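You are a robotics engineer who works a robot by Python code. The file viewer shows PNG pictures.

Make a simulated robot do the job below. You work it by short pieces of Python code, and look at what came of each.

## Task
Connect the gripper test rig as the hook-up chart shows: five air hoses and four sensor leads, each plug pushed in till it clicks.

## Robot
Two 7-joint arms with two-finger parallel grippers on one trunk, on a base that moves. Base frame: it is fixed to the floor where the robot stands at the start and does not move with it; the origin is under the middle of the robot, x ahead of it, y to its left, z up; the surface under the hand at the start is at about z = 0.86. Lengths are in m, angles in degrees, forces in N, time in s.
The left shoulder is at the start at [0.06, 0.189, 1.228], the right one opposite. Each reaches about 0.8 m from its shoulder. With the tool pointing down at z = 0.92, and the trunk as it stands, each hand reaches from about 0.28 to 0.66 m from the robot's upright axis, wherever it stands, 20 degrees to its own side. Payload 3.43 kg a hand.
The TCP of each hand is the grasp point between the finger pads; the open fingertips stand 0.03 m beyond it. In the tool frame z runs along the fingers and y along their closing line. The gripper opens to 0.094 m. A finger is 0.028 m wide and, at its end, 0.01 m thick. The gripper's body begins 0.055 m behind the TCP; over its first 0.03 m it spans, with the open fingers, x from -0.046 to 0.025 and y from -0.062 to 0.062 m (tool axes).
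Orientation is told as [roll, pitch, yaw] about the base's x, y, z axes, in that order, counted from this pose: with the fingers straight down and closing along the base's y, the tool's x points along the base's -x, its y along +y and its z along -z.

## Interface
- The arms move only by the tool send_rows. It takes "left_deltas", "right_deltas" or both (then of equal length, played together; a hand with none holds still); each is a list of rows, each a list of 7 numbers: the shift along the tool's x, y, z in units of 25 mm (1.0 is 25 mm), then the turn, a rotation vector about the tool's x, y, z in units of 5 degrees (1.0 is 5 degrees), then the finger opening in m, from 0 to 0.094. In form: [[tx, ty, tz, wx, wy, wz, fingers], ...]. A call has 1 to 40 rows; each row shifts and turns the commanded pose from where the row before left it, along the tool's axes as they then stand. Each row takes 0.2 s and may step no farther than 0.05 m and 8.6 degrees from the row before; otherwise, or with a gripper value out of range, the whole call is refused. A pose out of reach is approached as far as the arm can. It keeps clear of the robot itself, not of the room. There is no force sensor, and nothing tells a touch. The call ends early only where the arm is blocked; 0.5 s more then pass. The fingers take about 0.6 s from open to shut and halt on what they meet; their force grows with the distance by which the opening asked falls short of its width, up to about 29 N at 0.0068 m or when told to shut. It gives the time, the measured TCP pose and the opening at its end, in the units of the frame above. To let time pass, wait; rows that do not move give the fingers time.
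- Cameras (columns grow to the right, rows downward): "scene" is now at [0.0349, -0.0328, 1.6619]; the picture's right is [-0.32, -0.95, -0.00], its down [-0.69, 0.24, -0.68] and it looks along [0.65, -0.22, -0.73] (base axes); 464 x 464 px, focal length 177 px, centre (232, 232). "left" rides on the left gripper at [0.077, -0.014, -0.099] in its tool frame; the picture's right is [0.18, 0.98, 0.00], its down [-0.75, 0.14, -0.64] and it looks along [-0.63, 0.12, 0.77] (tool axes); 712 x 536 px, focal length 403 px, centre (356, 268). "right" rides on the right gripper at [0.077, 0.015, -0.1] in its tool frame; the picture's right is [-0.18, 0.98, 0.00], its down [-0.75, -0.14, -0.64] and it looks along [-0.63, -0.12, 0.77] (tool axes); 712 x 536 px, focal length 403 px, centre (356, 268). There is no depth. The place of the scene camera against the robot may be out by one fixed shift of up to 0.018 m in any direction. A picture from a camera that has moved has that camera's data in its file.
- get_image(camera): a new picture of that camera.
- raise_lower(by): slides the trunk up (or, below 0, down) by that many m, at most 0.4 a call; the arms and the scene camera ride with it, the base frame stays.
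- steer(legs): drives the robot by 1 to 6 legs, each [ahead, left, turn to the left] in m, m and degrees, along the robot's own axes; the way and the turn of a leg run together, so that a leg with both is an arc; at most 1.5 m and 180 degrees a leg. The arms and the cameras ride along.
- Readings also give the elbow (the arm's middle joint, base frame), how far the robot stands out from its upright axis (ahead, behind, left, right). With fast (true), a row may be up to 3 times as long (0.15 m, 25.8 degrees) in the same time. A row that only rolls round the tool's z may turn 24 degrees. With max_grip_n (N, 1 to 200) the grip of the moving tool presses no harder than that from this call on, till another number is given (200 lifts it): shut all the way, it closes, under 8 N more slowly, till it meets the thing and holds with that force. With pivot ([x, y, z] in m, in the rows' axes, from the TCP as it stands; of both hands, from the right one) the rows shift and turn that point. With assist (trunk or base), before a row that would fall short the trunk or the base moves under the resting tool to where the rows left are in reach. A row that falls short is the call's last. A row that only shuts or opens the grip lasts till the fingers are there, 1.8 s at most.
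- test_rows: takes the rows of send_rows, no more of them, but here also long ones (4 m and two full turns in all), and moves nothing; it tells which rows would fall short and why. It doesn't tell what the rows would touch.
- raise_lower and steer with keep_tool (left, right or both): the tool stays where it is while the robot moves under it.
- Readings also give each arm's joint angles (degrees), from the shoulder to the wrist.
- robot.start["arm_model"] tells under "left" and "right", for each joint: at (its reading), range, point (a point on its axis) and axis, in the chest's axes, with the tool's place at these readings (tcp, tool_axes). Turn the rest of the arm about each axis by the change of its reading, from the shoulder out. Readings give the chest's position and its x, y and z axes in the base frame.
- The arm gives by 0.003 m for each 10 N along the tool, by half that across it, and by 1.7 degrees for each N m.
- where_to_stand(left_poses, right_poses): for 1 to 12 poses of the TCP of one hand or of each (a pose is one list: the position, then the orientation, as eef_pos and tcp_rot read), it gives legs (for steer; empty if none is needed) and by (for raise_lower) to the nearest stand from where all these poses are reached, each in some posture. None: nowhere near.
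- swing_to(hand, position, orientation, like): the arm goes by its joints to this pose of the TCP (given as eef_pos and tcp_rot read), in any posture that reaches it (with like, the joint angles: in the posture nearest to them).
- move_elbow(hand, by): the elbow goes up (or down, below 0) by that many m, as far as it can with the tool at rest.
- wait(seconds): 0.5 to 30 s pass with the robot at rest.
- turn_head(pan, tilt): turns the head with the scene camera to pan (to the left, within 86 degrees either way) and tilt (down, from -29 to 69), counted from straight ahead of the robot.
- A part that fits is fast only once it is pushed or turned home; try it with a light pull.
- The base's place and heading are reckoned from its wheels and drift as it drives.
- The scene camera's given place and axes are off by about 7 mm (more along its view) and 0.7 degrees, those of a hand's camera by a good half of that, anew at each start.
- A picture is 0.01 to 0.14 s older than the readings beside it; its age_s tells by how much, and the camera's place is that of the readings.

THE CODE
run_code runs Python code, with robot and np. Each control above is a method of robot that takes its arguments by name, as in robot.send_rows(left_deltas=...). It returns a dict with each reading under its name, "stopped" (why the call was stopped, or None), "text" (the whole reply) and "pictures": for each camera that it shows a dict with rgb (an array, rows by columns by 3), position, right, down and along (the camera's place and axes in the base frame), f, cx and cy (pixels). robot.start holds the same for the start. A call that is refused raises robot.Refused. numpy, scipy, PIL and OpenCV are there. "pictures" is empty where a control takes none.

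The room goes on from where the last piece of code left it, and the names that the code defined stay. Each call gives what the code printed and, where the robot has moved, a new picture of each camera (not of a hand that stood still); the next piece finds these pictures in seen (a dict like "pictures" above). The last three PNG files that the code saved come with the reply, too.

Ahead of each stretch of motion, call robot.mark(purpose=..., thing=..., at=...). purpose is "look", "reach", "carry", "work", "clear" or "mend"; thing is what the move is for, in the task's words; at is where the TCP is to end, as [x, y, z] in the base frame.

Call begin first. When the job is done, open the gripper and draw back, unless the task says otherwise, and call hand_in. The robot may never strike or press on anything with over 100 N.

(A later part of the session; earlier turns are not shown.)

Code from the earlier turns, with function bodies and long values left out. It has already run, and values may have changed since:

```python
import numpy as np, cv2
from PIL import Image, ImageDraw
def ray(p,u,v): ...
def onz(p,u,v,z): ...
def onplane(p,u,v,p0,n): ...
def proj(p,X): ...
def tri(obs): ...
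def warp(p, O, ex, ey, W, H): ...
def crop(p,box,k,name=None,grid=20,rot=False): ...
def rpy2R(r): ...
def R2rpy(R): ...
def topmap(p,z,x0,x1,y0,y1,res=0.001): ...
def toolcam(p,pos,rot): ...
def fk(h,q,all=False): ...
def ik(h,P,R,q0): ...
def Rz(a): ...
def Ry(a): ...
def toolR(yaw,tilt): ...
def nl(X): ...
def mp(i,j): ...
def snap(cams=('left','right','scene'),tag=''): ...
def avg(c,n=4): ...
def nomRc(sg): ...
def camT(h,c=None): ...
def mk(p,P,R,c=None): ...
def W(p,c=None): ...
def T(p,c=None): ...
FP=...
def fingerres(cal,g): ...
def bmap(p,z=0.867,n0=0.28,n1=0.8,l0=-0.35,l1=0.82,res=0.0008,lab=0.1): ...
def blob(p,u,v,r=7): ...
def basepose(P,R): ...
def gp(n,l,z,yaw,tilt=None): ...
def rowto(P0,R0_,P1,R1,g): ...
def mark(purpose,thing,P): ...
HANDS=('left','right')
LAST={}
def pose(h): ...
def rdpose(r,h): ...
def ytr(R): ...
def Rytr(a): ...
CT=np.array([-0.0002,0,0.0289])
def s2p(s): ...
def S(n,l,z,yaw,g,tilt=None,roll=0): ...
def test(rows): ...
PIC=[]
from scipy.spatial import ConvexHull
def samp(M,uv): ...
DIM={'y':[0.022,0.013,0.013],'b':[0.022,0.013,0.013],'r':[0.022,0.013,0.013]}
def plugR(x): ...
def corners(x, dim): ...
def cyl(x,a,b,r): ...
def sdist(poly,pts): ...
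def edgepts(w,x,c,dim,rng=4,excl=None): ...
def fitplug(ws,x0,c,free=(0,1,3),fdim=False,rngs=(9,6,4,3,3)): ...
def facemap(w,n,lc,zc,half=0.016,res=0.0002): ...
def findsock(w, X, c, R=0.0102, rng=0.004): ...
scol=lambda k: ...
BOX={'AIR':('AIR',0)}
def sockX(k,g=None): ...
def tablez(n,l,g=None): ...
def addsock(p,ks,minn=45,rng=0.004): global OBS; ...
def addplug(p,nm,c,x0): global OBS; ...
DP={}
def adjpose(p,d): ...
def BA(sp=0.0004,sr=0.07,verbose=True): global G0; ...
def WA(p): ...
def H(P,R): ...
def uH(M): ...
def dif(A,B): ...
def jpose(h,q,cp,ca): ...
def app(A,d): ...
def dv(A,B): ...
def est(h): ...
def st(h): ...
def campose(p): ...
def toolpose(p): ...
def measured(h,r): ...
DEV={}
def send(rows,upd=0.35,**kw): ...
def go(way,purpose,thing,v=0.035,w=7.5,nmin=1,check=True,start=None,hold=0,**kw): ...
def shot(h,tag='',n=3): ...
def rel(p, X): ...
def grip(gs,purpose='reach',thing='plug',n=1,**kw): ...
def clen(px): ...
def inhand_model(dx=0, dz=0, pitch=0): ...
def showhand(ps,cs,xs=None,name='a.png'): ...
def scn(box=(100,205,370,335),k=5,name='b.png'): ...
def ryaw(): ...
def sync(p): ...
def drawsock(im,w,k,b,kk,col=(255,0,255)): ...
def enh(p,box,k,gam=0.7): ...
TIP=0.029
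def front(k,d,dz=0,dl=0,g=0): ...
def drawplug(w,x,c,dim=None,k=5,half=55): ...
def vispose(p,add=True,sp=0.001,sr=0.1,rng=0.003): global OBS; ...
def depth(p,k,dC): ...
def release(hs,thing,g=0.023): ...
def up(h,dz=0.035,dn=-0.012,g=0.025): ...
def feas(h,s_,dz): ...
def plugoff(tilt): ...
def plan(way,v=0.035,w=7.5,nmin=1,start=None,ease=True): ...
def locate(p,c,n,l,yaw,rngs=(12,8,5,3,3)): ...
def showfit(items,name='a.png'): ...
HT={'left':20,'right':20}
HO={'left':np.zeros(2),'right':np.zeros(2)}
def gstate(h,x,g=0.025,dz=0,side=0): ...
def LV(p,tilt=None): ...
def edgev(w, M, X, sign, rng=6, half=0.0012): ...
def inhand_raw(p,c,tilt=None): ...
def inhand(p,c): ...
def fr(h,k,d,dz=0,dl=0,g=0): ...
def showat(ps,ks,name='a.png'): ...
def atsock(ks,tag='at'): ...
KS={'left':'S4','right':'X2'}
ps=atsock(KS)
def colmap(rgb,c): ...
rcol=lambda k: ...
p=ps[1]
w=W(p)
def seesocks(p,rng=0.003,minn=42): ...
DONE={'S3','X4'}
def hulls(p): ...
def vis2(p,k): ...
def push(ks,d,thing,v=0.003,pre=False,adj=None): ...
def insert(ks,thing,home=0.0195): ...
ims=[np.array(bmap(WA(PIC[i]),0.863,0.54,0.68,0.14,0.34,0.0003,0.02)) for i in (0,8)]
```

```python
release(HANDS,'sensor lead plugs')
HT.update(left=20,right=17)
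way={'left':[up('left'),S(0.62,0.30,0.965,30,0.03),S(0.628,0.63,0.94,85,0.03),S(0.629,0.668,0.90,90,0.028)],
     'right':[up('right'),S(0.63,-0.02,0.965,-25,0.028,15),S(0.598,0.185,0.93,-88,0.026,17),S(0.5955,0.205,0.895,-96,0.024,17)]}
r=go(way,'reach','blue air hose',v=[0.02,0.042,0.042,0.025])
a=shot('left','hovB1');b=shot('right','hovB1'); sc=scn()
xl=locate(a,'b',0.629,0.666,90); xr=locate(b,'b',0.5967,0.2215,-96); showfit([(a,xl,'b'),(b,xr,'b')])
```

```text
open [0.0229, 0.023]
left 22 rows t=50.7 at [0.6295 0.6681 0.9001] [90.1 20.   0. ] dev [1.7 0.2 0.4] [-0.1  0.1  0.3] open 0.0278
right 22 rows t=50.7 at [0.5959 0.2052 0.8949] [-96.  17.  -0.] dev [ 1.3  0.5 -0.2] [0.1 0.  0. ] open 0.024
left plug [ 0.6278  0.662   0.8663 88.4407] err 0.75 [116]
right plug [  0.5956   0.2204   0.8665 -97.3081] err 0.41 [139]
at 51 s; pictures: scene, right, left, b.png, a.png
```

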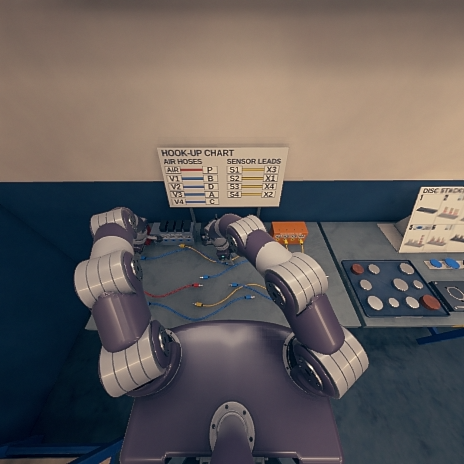

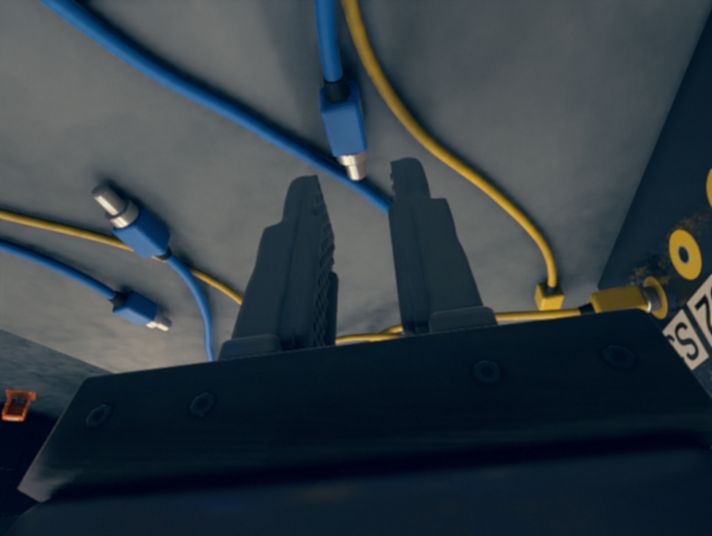

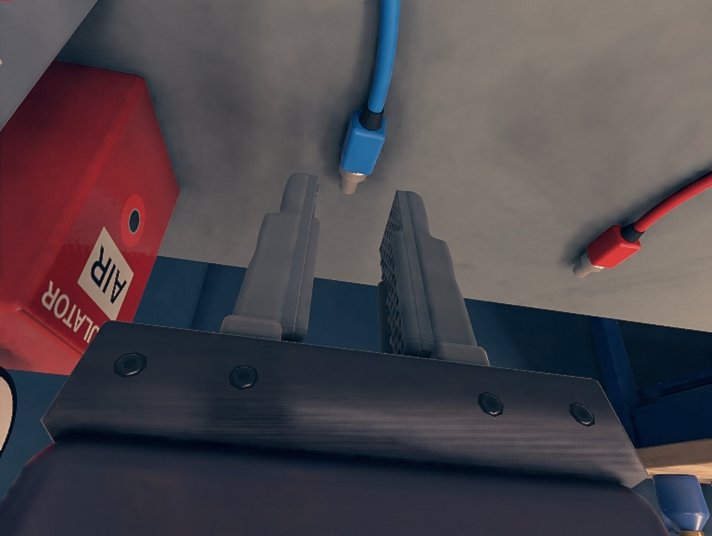

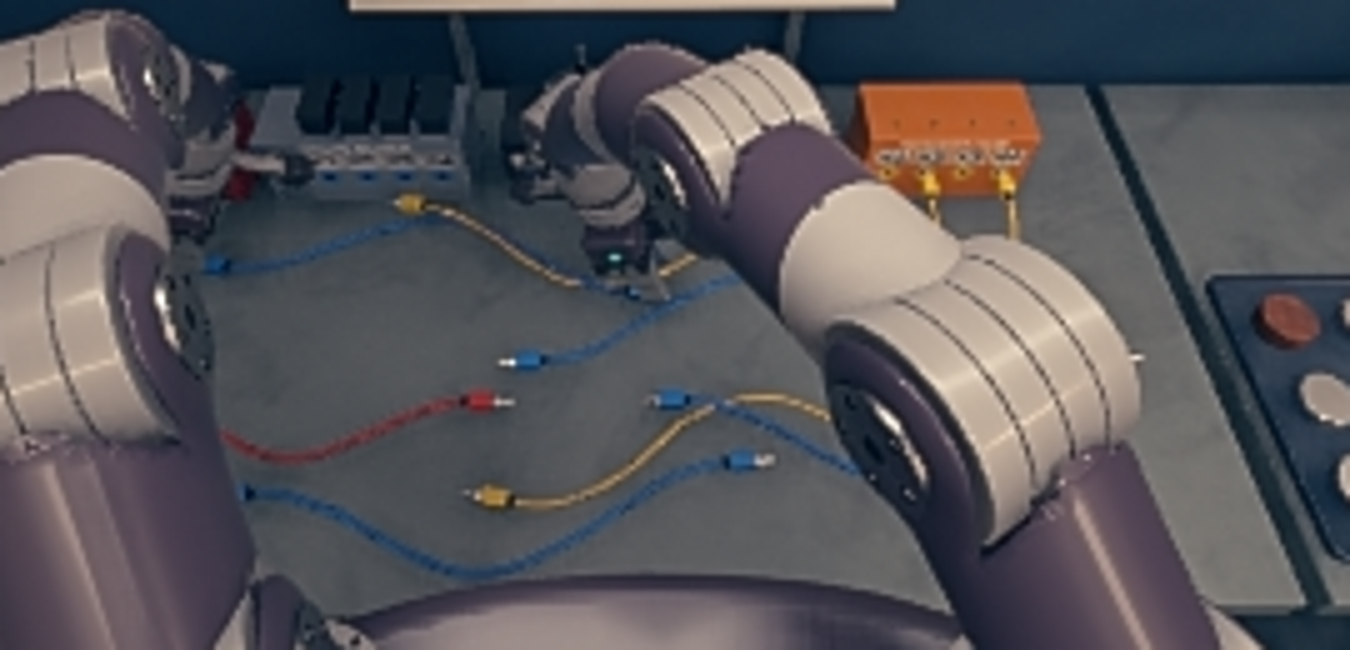

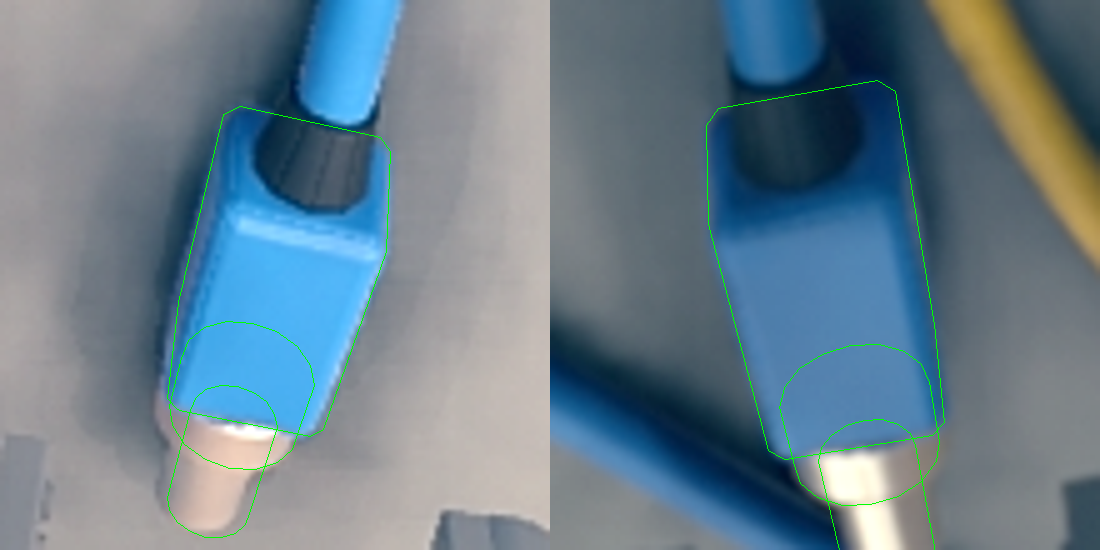

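```python
DIM['b']=[0.0222,0.0132,0.0132];DIM['r']=list(DIM['b'])
xl=locate(a,'b',*xl[:2],xl[3]); xr=locate(b,'b',*xr[:2],xr[3])
def along(x,s_):
    a_=np.radians(x[3]); y=x.copy(); y[:2]+=s_*np.array([np.cos(a_),np.sin(a_)]); return y
# for the right hand the far side (toward the rig) is the plug's left: side>0
way={'left':[gstate('left',xl,dz=0.018,side=0),gstate('left',xl,dz=0.008),gstate('left',xl)],
     'right':[gstate('right',along(xr,0.018),0.021,dz=0.006,side=-0.0015),gstate('right',along(xr,0.012),0.021,dz=0.0003,side=-0.0015),gstate('right',xr,0.021,side=-0.001)]}
print(way['right'])
r=go(way,'reach','blue air hose plugs',v=[0.012,0.006,0.006])
a=shot('left','lowB1');b=shot('right','lowB1')
crop(b,(250,60,470,280),4,'a.png')
```

```text
left plug [ 0.6276  0.6615  0.8663 88.1836] err 0.49 [109]
right plug [  0.5954   0.2206   0.8665 -96.1109] err 0.36 [133]
[array([  0.5921,   0.203 ,   0.8718, -96.1109,  17.    ,   0.    ,   0.021 ]), array([  0.5927,   0.209 ,   0.8661, -96.1109,  17.    ,   0.    ,   0.021 ]), array([  0.5945,   0.2209,   0.8658, -96.1109,  17.    ,   0.    ,   0.021 ])]
left 7 rows t=52.6 at [0.6279 0.6612 0.866 ] [88.3 19.9 -0. ] dev [ 0.9 -0.8 -0.7] [-0.2 -0.1  0.3] open 0.026
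right 7 rows t=52.6 at [0.5945 0.2209 0.8658] [-96.1  17.    0. ] dev [1.9 0.1 2.9] [-0.2  0.3  0.3] open 0.0206
at 53 s; pictures: scene, right, left, a.png
```

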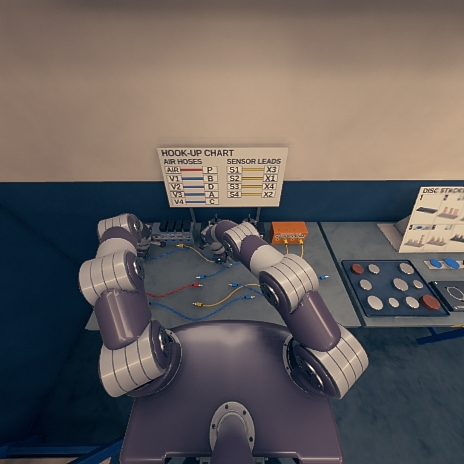

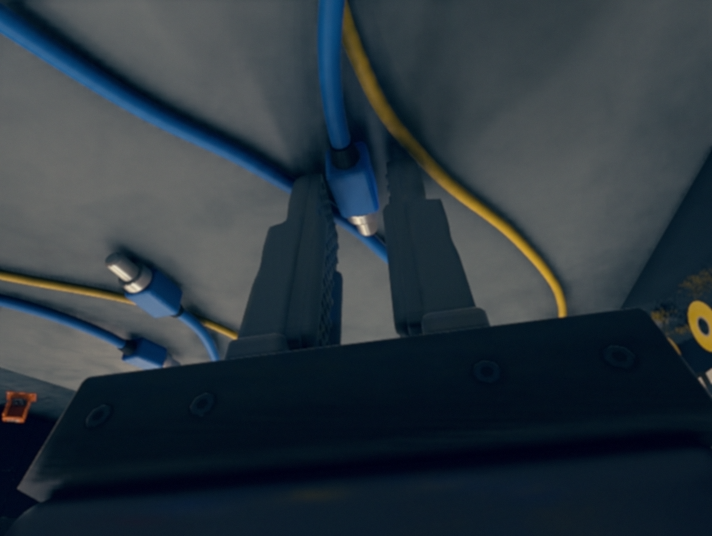

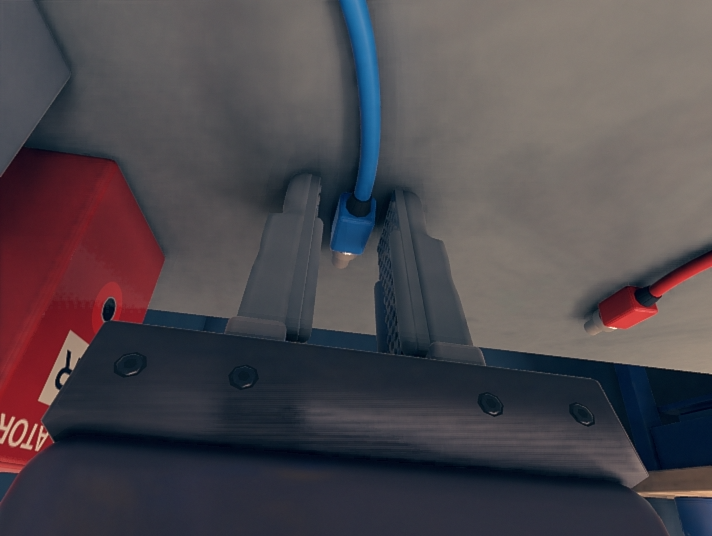

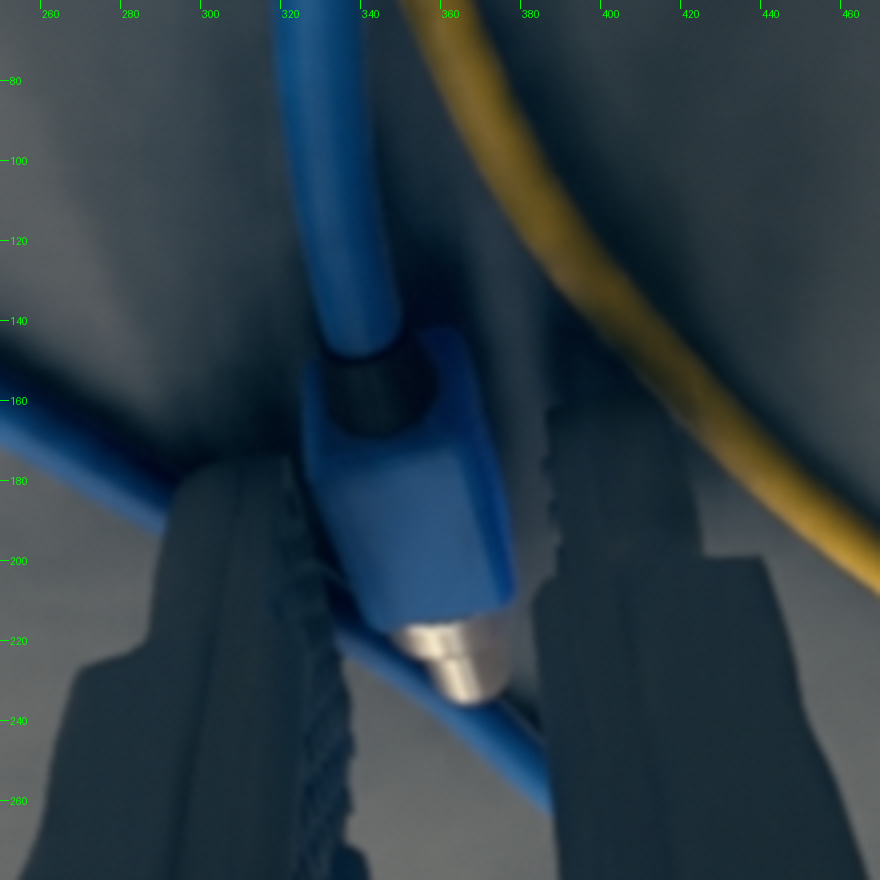

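```python
p=b; p['pose']=app(p['pose'],DEV['right']); vispose(p,add=False)
w=WA(p)
x=fitplug([w],[0.597,0.232,0.8665,-96,0,0],'b',rngs=(12,8,5,3,3)); print(x); x=x[0]
x2=fitplug([w],x,'b',free=(0,1,2,3,4),rngs=(4,3,3)); print(x2)
print(st('right'), LAST['r']['text'])
w2=dict(w); w2['rgb']=(np.clip(w['rgb']/150.,0,1)**0.8*255).astype(np.uint8)
im=bmap(w2,0.8635,0.54,0.66,0.14,0.30,0.0002,0.02); d=ImageDraw.Draw(im)
P,R=adjpose(p,DP.get(p['id'],np.zeros(6)))
for sg in(-1,1):
    q=[P+R@np.array([xx,sg*yy,0.03]) for xx,yy in((-.0137,.0103),(.0137,.0103),(.0137,.02),(-.0137,.02),(-.0137,.0103))]
    print(np.round(q[:2],4)); d.line([((0.30-X[1])/0.0002,(0.66-X[0])/0.0002) for X in q],fill=(255,0,0))
w0=WA(PIC[39]); w0['rgb']=(np.clip(w0['rgb']/150.,0,1)**0.8*255).astype(np.uint8)
Image.fromarray(np.hstack([np.array(bmap(w0,0.8635,0.54,0.66,0.14,0.30,0.0002,0.02)),np.array(im)])).save('a.png')
Image.fromarray(drawplug(w,x,'b',k=6,half=70)).save('b.png')
```

```text
no sockets seen
(array([  0.5964,   0.2309,   0.8665, -90.5601,   0.    ,   0.    ]), array([0.0222, 0.0132, 0.0132]), 0.7807524197906304, [129])
(array([  0.5977,   0.2359,   0.8723, -93.659 ,  -3.2782,   0.    ]), array([0.0222, 0.0132, 0.0132]), 0.1710745403925671, [142])
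[  0.5945   0.2209   0.8658 -96.1109  17.       0.       0.021 ] time_s: 52.6
left_eef_pos: [0.9036, -0.0363, 0.8925]
left_tcp_rot: [0.0, -19.8, 40.2]
left_opening: 0.026
left_joint angles: [23.5, 56.4, 33.9, 52.9, -34.5, 32.8, 93.7]
left_elbow: [0.6752, 0.0013, 1.2822]
right_eef_pos: [0.5681, -0.2939, 0.8963]
right_tcp_rot: [-0.2, -17.2, -144.1]
right_opening: 0.0206
right_joint angles: [-33.6, 60.1, 31.2, 46.8, -16.3, 54.1, 140.2]
right_elbow: [0.4148, -0.2044, 1.2705]
left joints allow a turn about the tool's z of: [270.0, -80.0]
right joints allow a turn about the tool's z of: [30.0, -310.0]
trunk travel left (down, up): [-0.803, 0.187]
robot x, y, heading: [0.2292, 0.0411, -48.3]
stands out: [0.553, 0.253, 0.475, 0.278]
chest position: [0.2339, 0.0412, 1.2314]
chest axes: [[0.663, -0.7486, -0.0018], [0.7486, 0.663, -0.0011], [0.002, -0.0006, 1.0]]
head pan, tilt: [0.1, 50.1]
[[0.5847 0.2088 0.8717]
 [0.5873 0.2348 0.8636]]
[[0.6052 0.2067 0.8716]
 [0.6078 0.2327 0.8635]]
at 53 s; pictures: a.png, b.png
```

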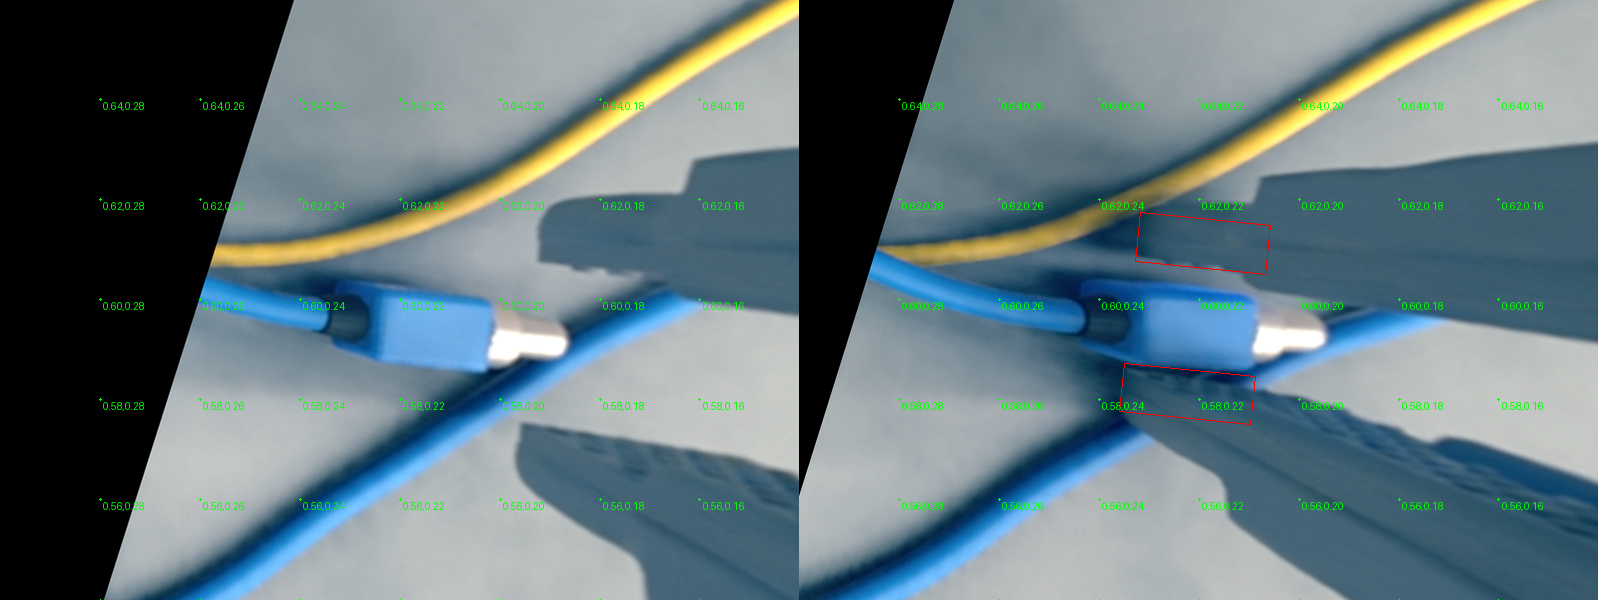

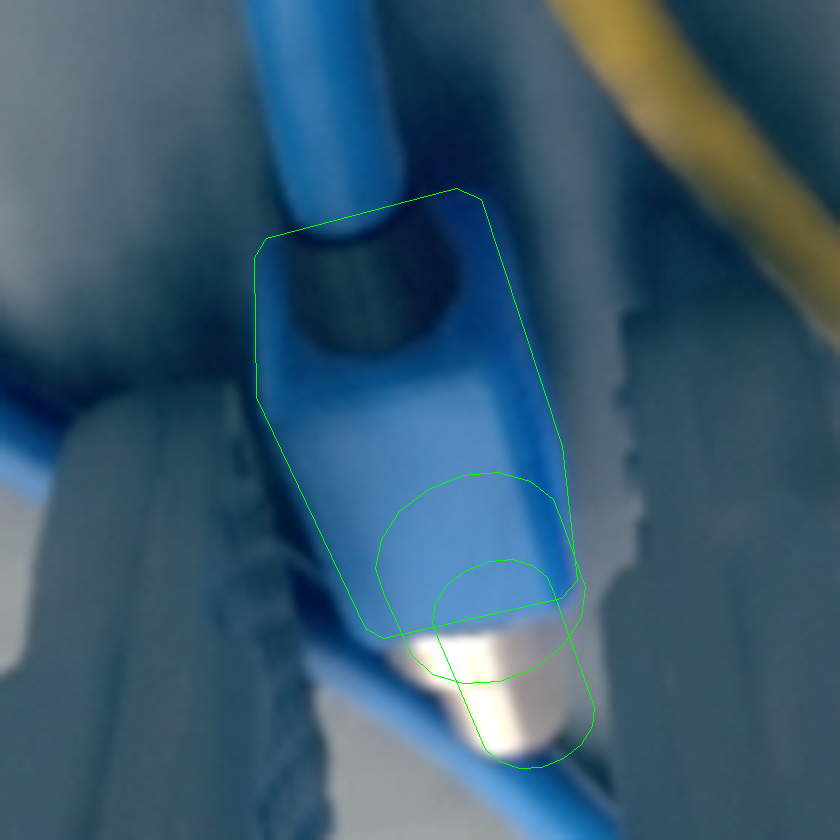

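```python
mark('mend','make room round the blue plug',est('right')[0])
r=send({'right':[[0,0,0,0,0,0,g] for g in (0.028,0.036,0.044)]},upd=0); print(DEV['right'][:3]*1000,r['right_opening'])
r=go({'right':[S(0.595,0.222,0.879,-95,0.044,17),S(0.5965,0.231,0.885,-93,0.024,17)]},'mend','blue air hose plug',v=0.008)
b=shot('right','hovB1b')
def bright(w,m=150.): w=dict(w); w['rgb']=(np.clip(w['rgb']/m,0,1)**0.8*255).astype(np.uint8); return w
def room(p,h,s_,half=0.05,z=0.8635,name=None,res=0.0002):
    n,l=s_[:2]; im=bmap(bright(WA(p),np.percentile(p['rgb'],97)),z,n-half,n+half,l-1.2*half,l+1.2*half,res,0.02); d=ImageDraw.Draw(im); P,R=s2p(s_); o=s_[6]/2
    for sg in(-1,1):
        q=[P+R@np.array([xx,sg*yy,0.03]) for xx,yy in((-.0137,o),(.0137,o),(.0137,o+.01),(-.0137,o+.01),(-.0137,o))]
        d.line([((l+1.2*half-X[1])/res,(n+half-X[0])/res) for X in q],fill=(255,0,0))
    if name: im.save(name)
    return np.array(im)
xr=locate(b,'b',0.5965,0.231,-93)
Image.fromarray(np.hstack([room(b,'right',gstate('right',xr,0.021))[:500],drawplug(W(b),xr,'b',k=5,half=50)])).save('a.png')
```

```text
[1.3293 0.9981 2.0533] 0.0432
right 5 rows t=56.0 at [0.5966 0.2312 0.8852] [-93.1  17.1  -0. ] dev [0.4 0.8 0.6] [-0.2  0.1 -0.2] open 0.0231
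right plug [  0.5975   0.2314   0.8665 -99.1786] err 0.47 [110]
at 56 s; pictures: scene, right, a.png
```

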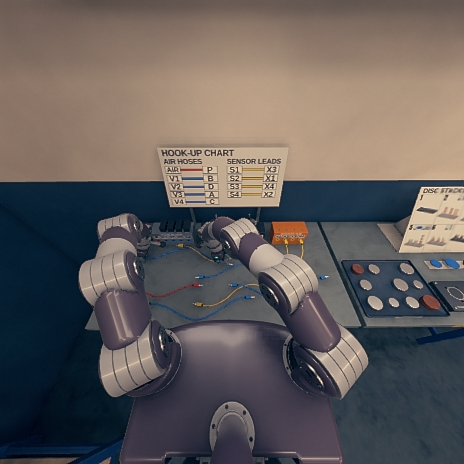

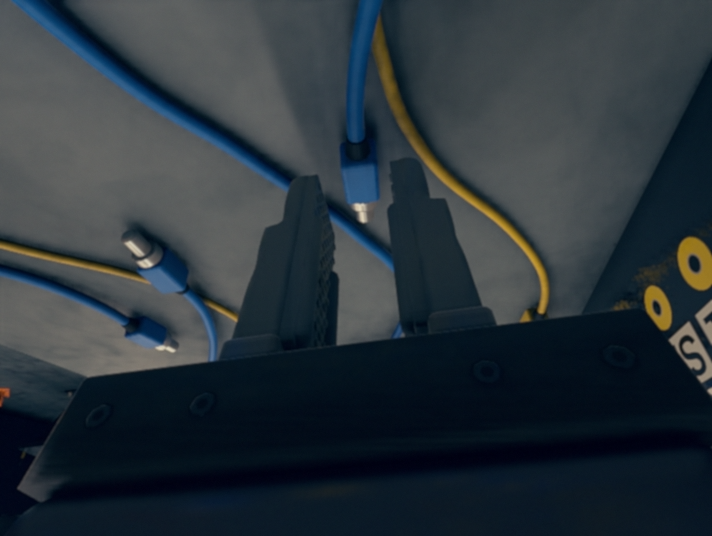

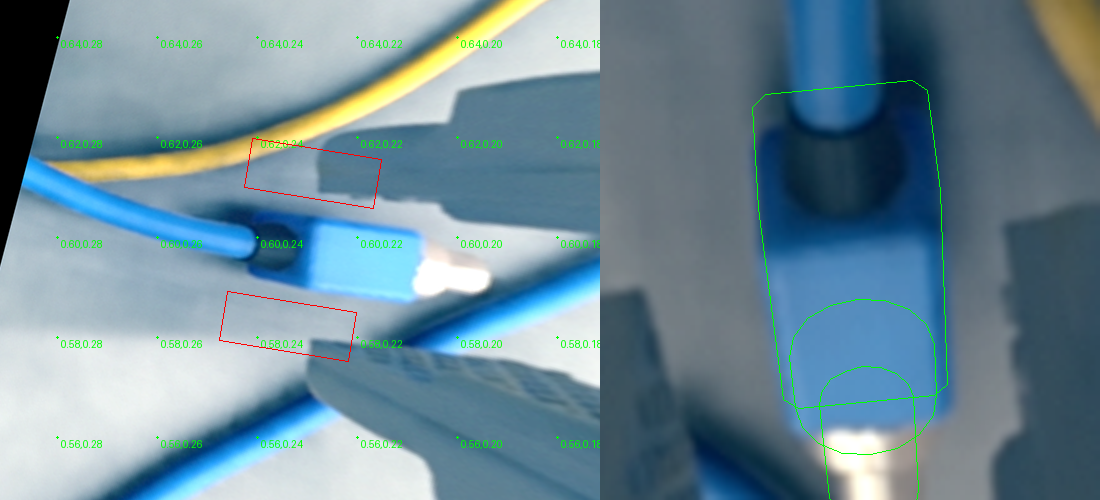

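```python
def edgepts(w,x,c,dim,rng=4,excl=None):
    f=w['rgb'].astype(float); M=colmap(w['rgb'],c)/(f.sum(2)+60)*300
    uv=proj(w,corners(x,dim)); hv=uv[ConvexHull(uv).vertices]; cen=hv.mean(0)
    P=[];Nn=[]
    for i in range(len(hv)):
        a,b=hv[i],hv[(i+1)%len(hv)]; l_=np.linalg.norm(b-a)
        if l_<4: continue
        n=np.array([b[1]-a[1],a[0]-b[0]])/l_
        if n@(a-cen)<0: n=-n
        for t in np.arange(1,l_-1,1.0): P.append(a+(b-a)*t/l_);Nn.append(n)
    if not P: return np.zeros((0,2))
    P=np.array(P);Nn=np.array(Nn); s_=(w['position']-x[:3])@plugR(x)[:,0]; ok=np.ones(len(P),bool)
    if s_>0: ok&=sdist(proj(w,cyl(x,dim[0]/2,dim[0]/2+0.006,0.0062)),P)>1
    if s_<0: ok&=sdist(proj(w,cyl(x,-dim[0]/2,-dim[0]/2-0.012,0.0045)),P)>1
    ok&=(P[:,0]>3)&(P[:,0]<w['rgb'].shape[1]-3)&(P[:,1]>3)&(P[:,1]<w['rgb'].shape[0]-3)
    out=[]; s=np.arange(-rng,rng+.01,0.25)
    for p,n in zip(P[ok],Nn[ok]):
        pr=samp(M,p+s[:,None]*n); g=-np.gradient(pr)
        if pr.max()-pr.min()<12: continue
        k=np.argmax(g); lo,hi=max(0,k-8),min(len(s),k+9); ww=np.clip(g[lo:hi],0,None)**2
        if ww.sum()<=0: continue
        out.append(p+n*(ww@s[lo:hi])/ww.sum())
    return np.array(out).reshape(-1,2)
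xr=locate(b,'b',0.597,0.229,-98)
xl2=locate(a,'b',*xl[:2],xl[3],rngs=(6,4,3))
Image.fromarray(np.hstack([room(b,'right',gstate('right',xr,0.02,side=-0.001))[:500],drawplug(W(b),xr,'b',k=5,half=50),drawplug(W(a),xl2,'b',k=5,half=50)])).save('a.png')
print(st('left'))
```

```text
right plug [  0.597    0.2283   0.8665 -99.46  ] err 0.50 [137]
left plug [ 0.6264  0.6664  0.8663 87.8434] err 0.40 [128]
[ 0.6279  0.6612  0.866  88.2851 19.9274 -0.0319  0.025 ]
at 56 s; pictures: a.png
```

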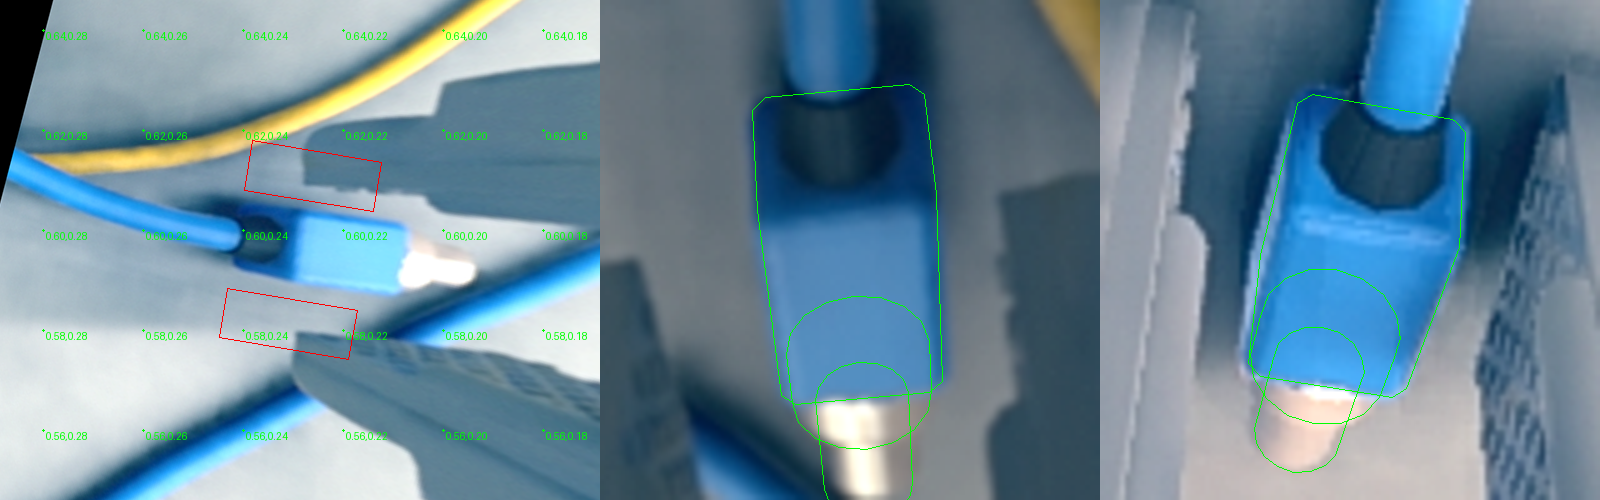

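```python
a=shot('left','lowB1b'); xl=locate(a,'b',*xl2[:2],xl2[3],rngs=(10,6,4,3))
r=go({'left':[gstate('left',xl,dz=0.0005),gstate('left',xl)],'right':[gstate('right',xr,0.0195,dz=0.01,side=-0.0008),gstate('right',xr,0.0195,side=-0.0008)]},'reach','blue air hose plugs',v=[0.008,0.007])
print(DEV['right'][2])
if DEV['right'][2]<0.0018:
    r=grip({'left':0,'right':0},thing='blue air hose plugs')
    a=shot('left','gripB1');b=shot('right','gripB1')
    inhand(a,'b');inhand(b,'b'); showhand([a,b],'bb',[HO['left'],HO['right']])
```

```text
left plug [ 0.6261  0.6665  0.8663 87.7707] err 0.39 [128]
left 4 rows t=57.2 at [0.6262 0.6665 0.8662] [87.8 19.9 -0. ] dev [ 0.1  0.5 -0. ] [-0.3 -0.1  0.1] open 0.026
right 4 rows t=57.2 at [0.5962 0.2285 0.8667] [-99.3  17.    0.2] dev [-0.3 -0.3  2.6] [-0.1 -0.4  0.5] open 0.0192
0.002643326156350395
at 57 s; pictures: scene, right, left
```

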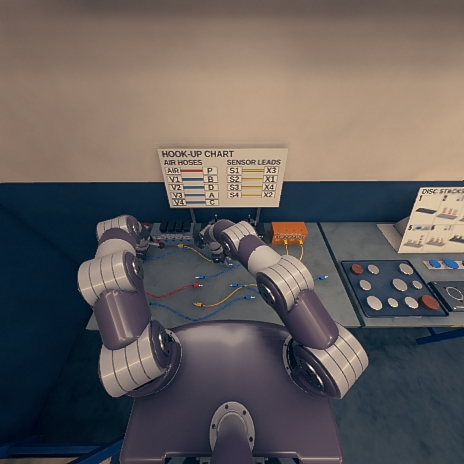

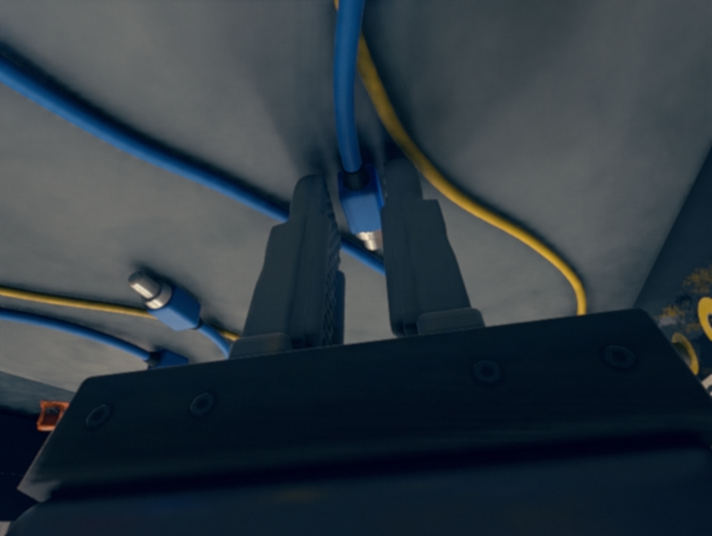

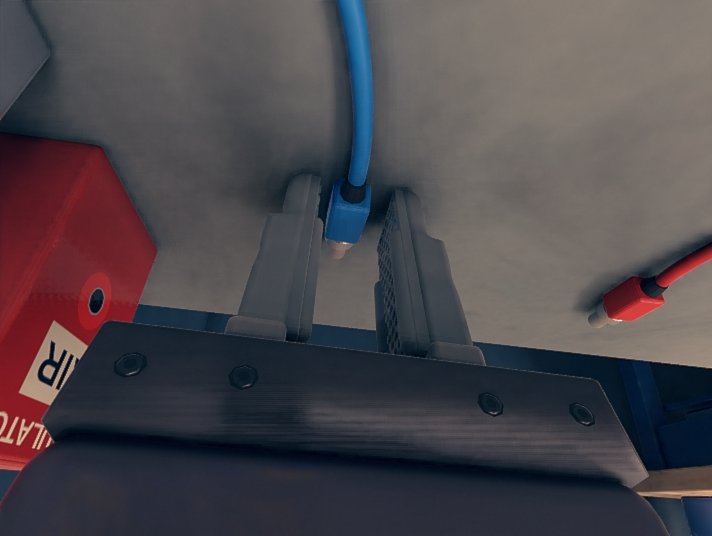

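```python
b=shot('right','lowB1c',5); print(inhand_raw(b,'b'),plugoff(17)); print(LAST['r']['text'])
im=enh(b,(270,100,480,290),6,0.6); d=ImageDraw.Draw(im); im.save('a.png')
```

```text
(np.float64(-2.2014374974958244), np.float64(-0.5640817766949289)) [0.0002 0.0007]
time_s: 57.2
left_eef_pos: [0.9064, -0.0298, 0.8938]
left_tcp_rot: [-0.1, -19.7, 39.5]
left_opening: 0.026
left_joint angles: [24.4, 56.4, 35.2, 51.5, -34.3, 32.4, 92.2]
left_elbow: [0.6771, 0.0052, 1.2848]
right_eef_pos: [0.574, -0.2887, 0.8962]
right_tcp_rot: [0.4, -16.9, -147.4]
right_opening: 0.0192
right_joint angles: [-34.0, 64.8, 23.3, 50.6, -15.7, 53.8, 143.8]
right_elbow: [0.4236, -0.2011, 1.271]
left joints allow a turn about the tool's z of: [270.0, -80.0]
right joints allow a turn about the tool's z of: [30.0, -310.0]
trunk travel left (down, up): [-0.803, 0.187]
robot x, y, heading: [0.2292, 0.0411, -48.3]
stands out: [0.55, 0.253, 0.481, 0.278]
chest position: [0.2334, 0.0415, 1.2355]
chest axes: [[0.6629, -0.7487, -0.0015], [0.7487, 0.6629, -0.0012], [0.0019, -0.0003, 1.0]]
head pan, tilt: [0.0, 50.1]
at 57 s; pictures: a.png
```

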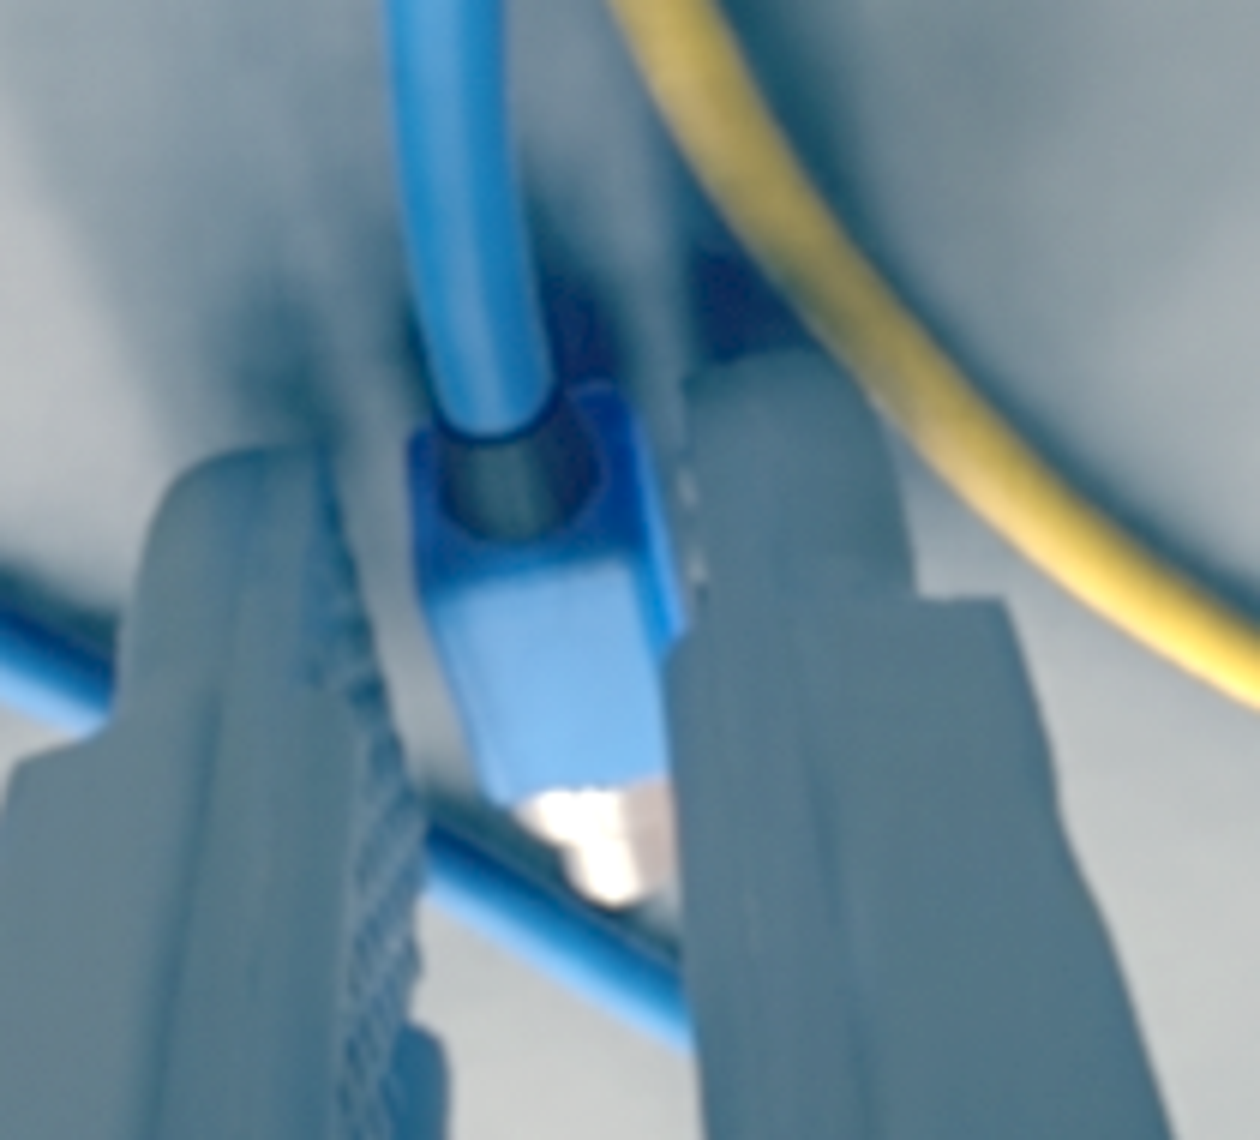

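```python
s_=st('right'); s_[2]-=0.002
r=go({'right':[s_]},'reach','blue air hose plug',v=0.004,upd=0)
b=shot('right','lowB1d',5); print(inhand_raw(b,'b'),plugoff(17)); print(r['text'])
im=enh(b,(270,100,480,290),5,0.6); im.save('a.png')
```

```text
right 1 rows t=57.7 at [0.5962 0.2285 0.8647] [-99.3  17.    0.2] dev [-0.2 -0.2  3.3] [-0.1 -0.4  0.2] open 0.019
(np.float64(-1.7615522575012847), np.float64(1.772143244749113)) [0.0002 0.0007]
time_s: 57.7
left_eef_pos: [0.9061, -0.0295, 0.8939]
left_tcp_rot: [-0.1, -19.7, 39.5]
left_opening: 0.026
left_joint angles: [24.4, 56.5, 35.1, 51.4, -34.3, 32.5, 92.2]
left_elbow: [0.6771, 0.0052, 1.2848]
right_eef_pos: [0.574, -0.2887, 0.8958]
right_tcp_rot: [0.5, -17.0, -147.6]
right_opening: 0.019
right_joint angles: [-34.0, 65.0, 23.2, 50.4, -15.8, 53.8, 143.9]
right_elbow: [0.4236, -0.2011, 1.271]
right joints allow a turn about the tool's z of: [30.0, -310.0]
trunk travel left (down, up): [-0.803, 0.187]
robot x, y, heading: [0.2292, 0.0411, -48.3]
stands out: [0.549, 0.253, 0.481, 0.278]
chest position: [0.2324, 0.0426, 1.2345]
chest axes: [[0.663, -0.7486, -0.0009], [0.7486, 0.663, -0.0011], [0.0015, 0.0001, 1.0]]
head pan, tilt: [0.0, 50.1]
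at 58 s; pictures: scene, a.png
```

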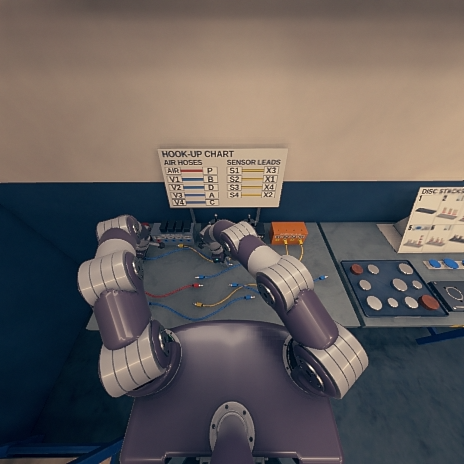

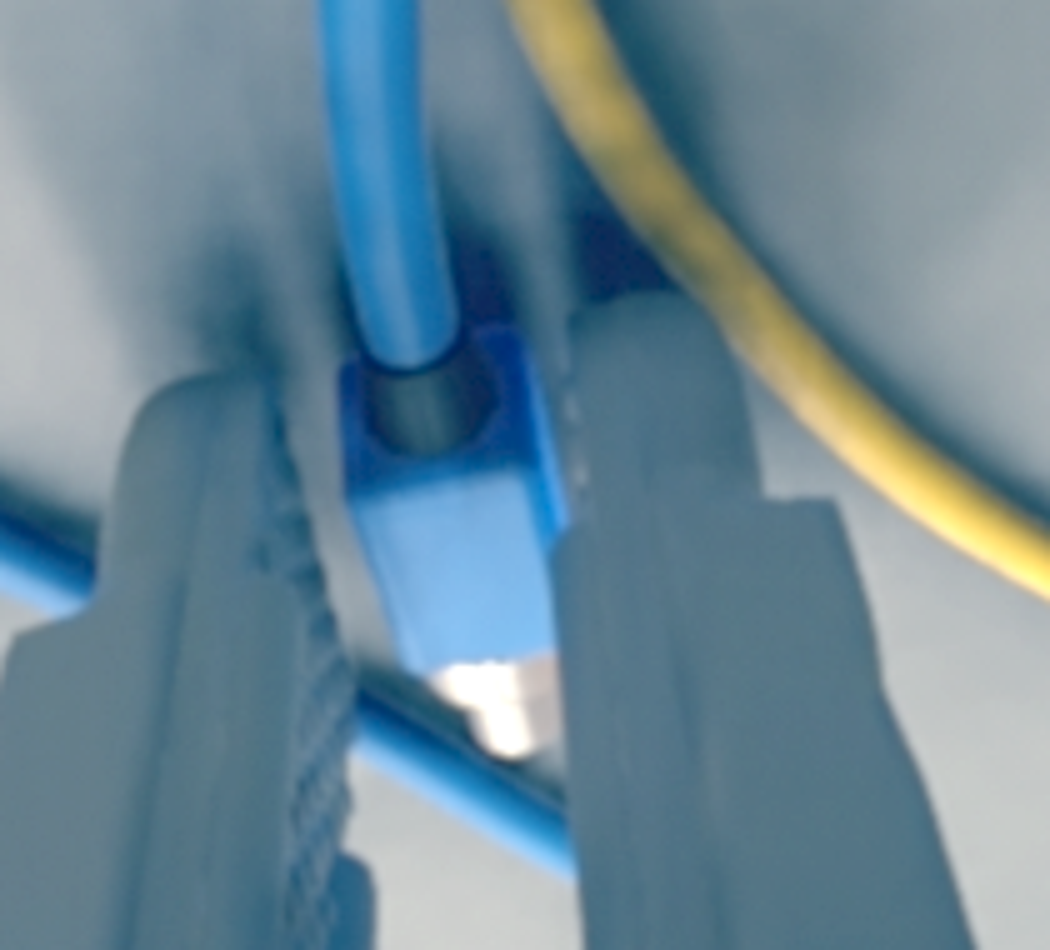

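```python
r=go({'right':[gstate('right',xr,0.0195,dz=0.0052,side=-0.0008),gstate('right',xr,0.0195,dz=0.0052,side=-0.005),gstate('right',xr,0.0195,dz=0.0,side=-0.005)]},'mend','blue air hose plug',v=0.004,upd=0)
b=shot('right','lowB1e',5); print(inhand_raw(b,'b'),plugoff(17)); print(r['chest position'])
im=enh(b,(270,100,480,290),5,0.6); im.save('a.png')
```

```text
right 5 rows t=59.0 at [0.5921 0.2293 0.8658] [-99.5  17.    0. ] dev [ 1.4  0.2 -1.1] [-0.2  0.  -0.2] open 0.0195
(np.float64(0.7834667916984882), np.float64(1.441691346158997)) [0.0002 0.0007]
[0.2348, 0.0415, 1.2347]
at 59 s; pictures: scene, right, a.png
```

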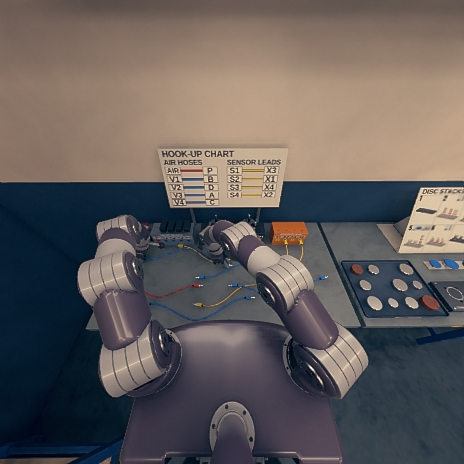

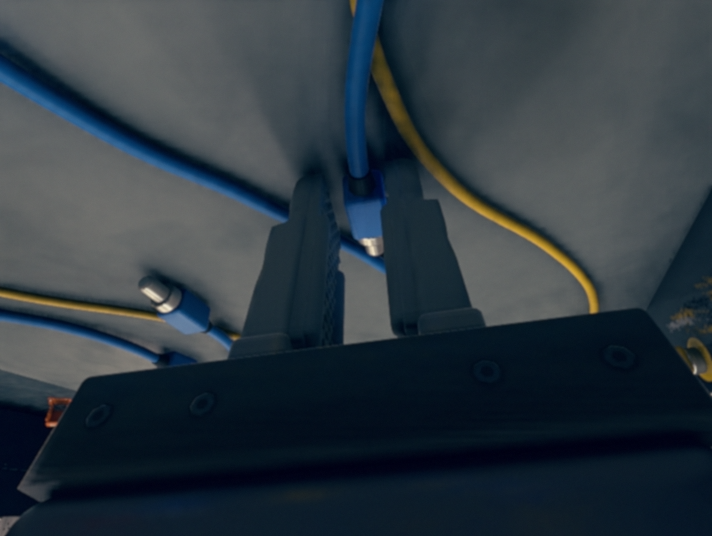

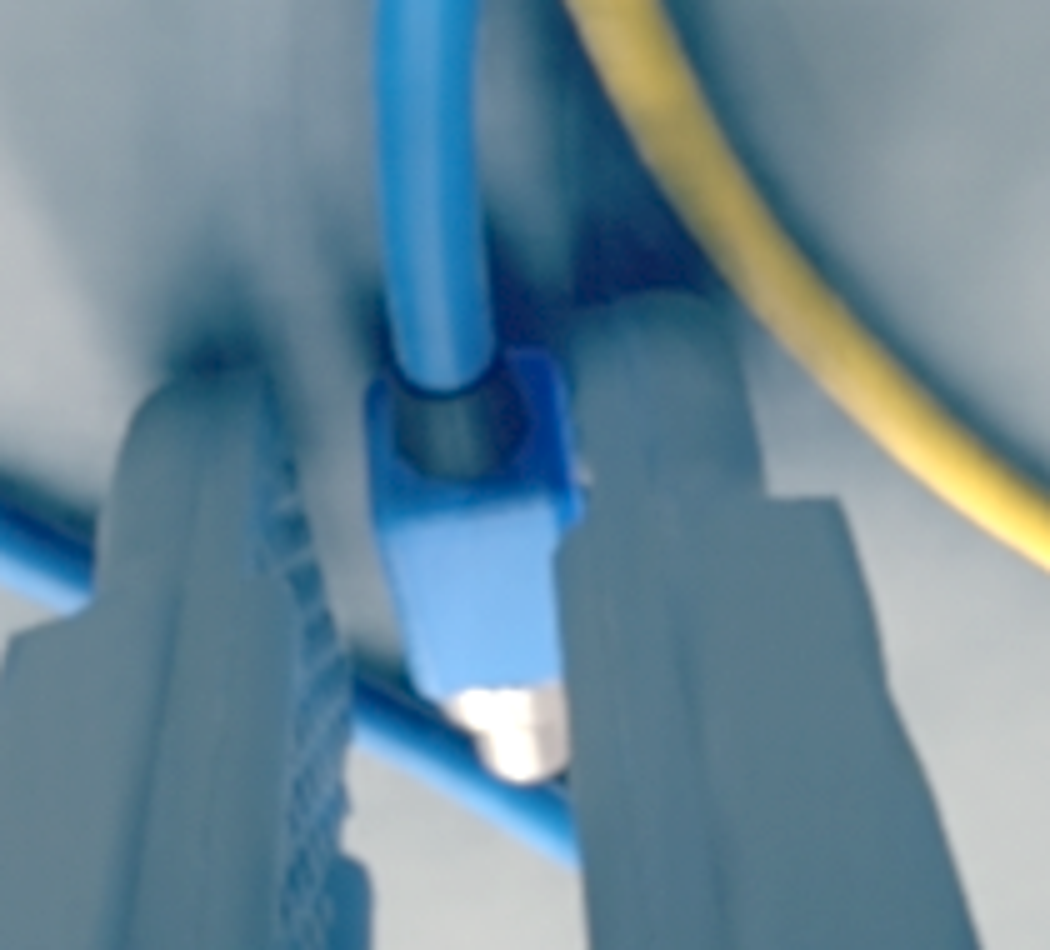

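```python
r=grip({'left':0,'right':0},thing='blue air hose plugs')
a=shot('left','gripB1');b=shot('right','gripB1')
inhand(a,'b');inhand(b,'b'); showhand([a,b],'bb',[HO['left'],HO['right']])
```

```text
grip {'left': (0.0126, array([-0.3, -0.1, -0.3])), 'right': (0.0131, array([0.8, 0.3, 0.5]))} 59.6
left in hand: ft -1.55 bt -1.74 offset f,up [-0.42 -1.12]
right in hand: ft -0.07 bt 3.51 offset f,up [0.01 0.22]
at 60 s; pictures: scene, right, left, a.png
```

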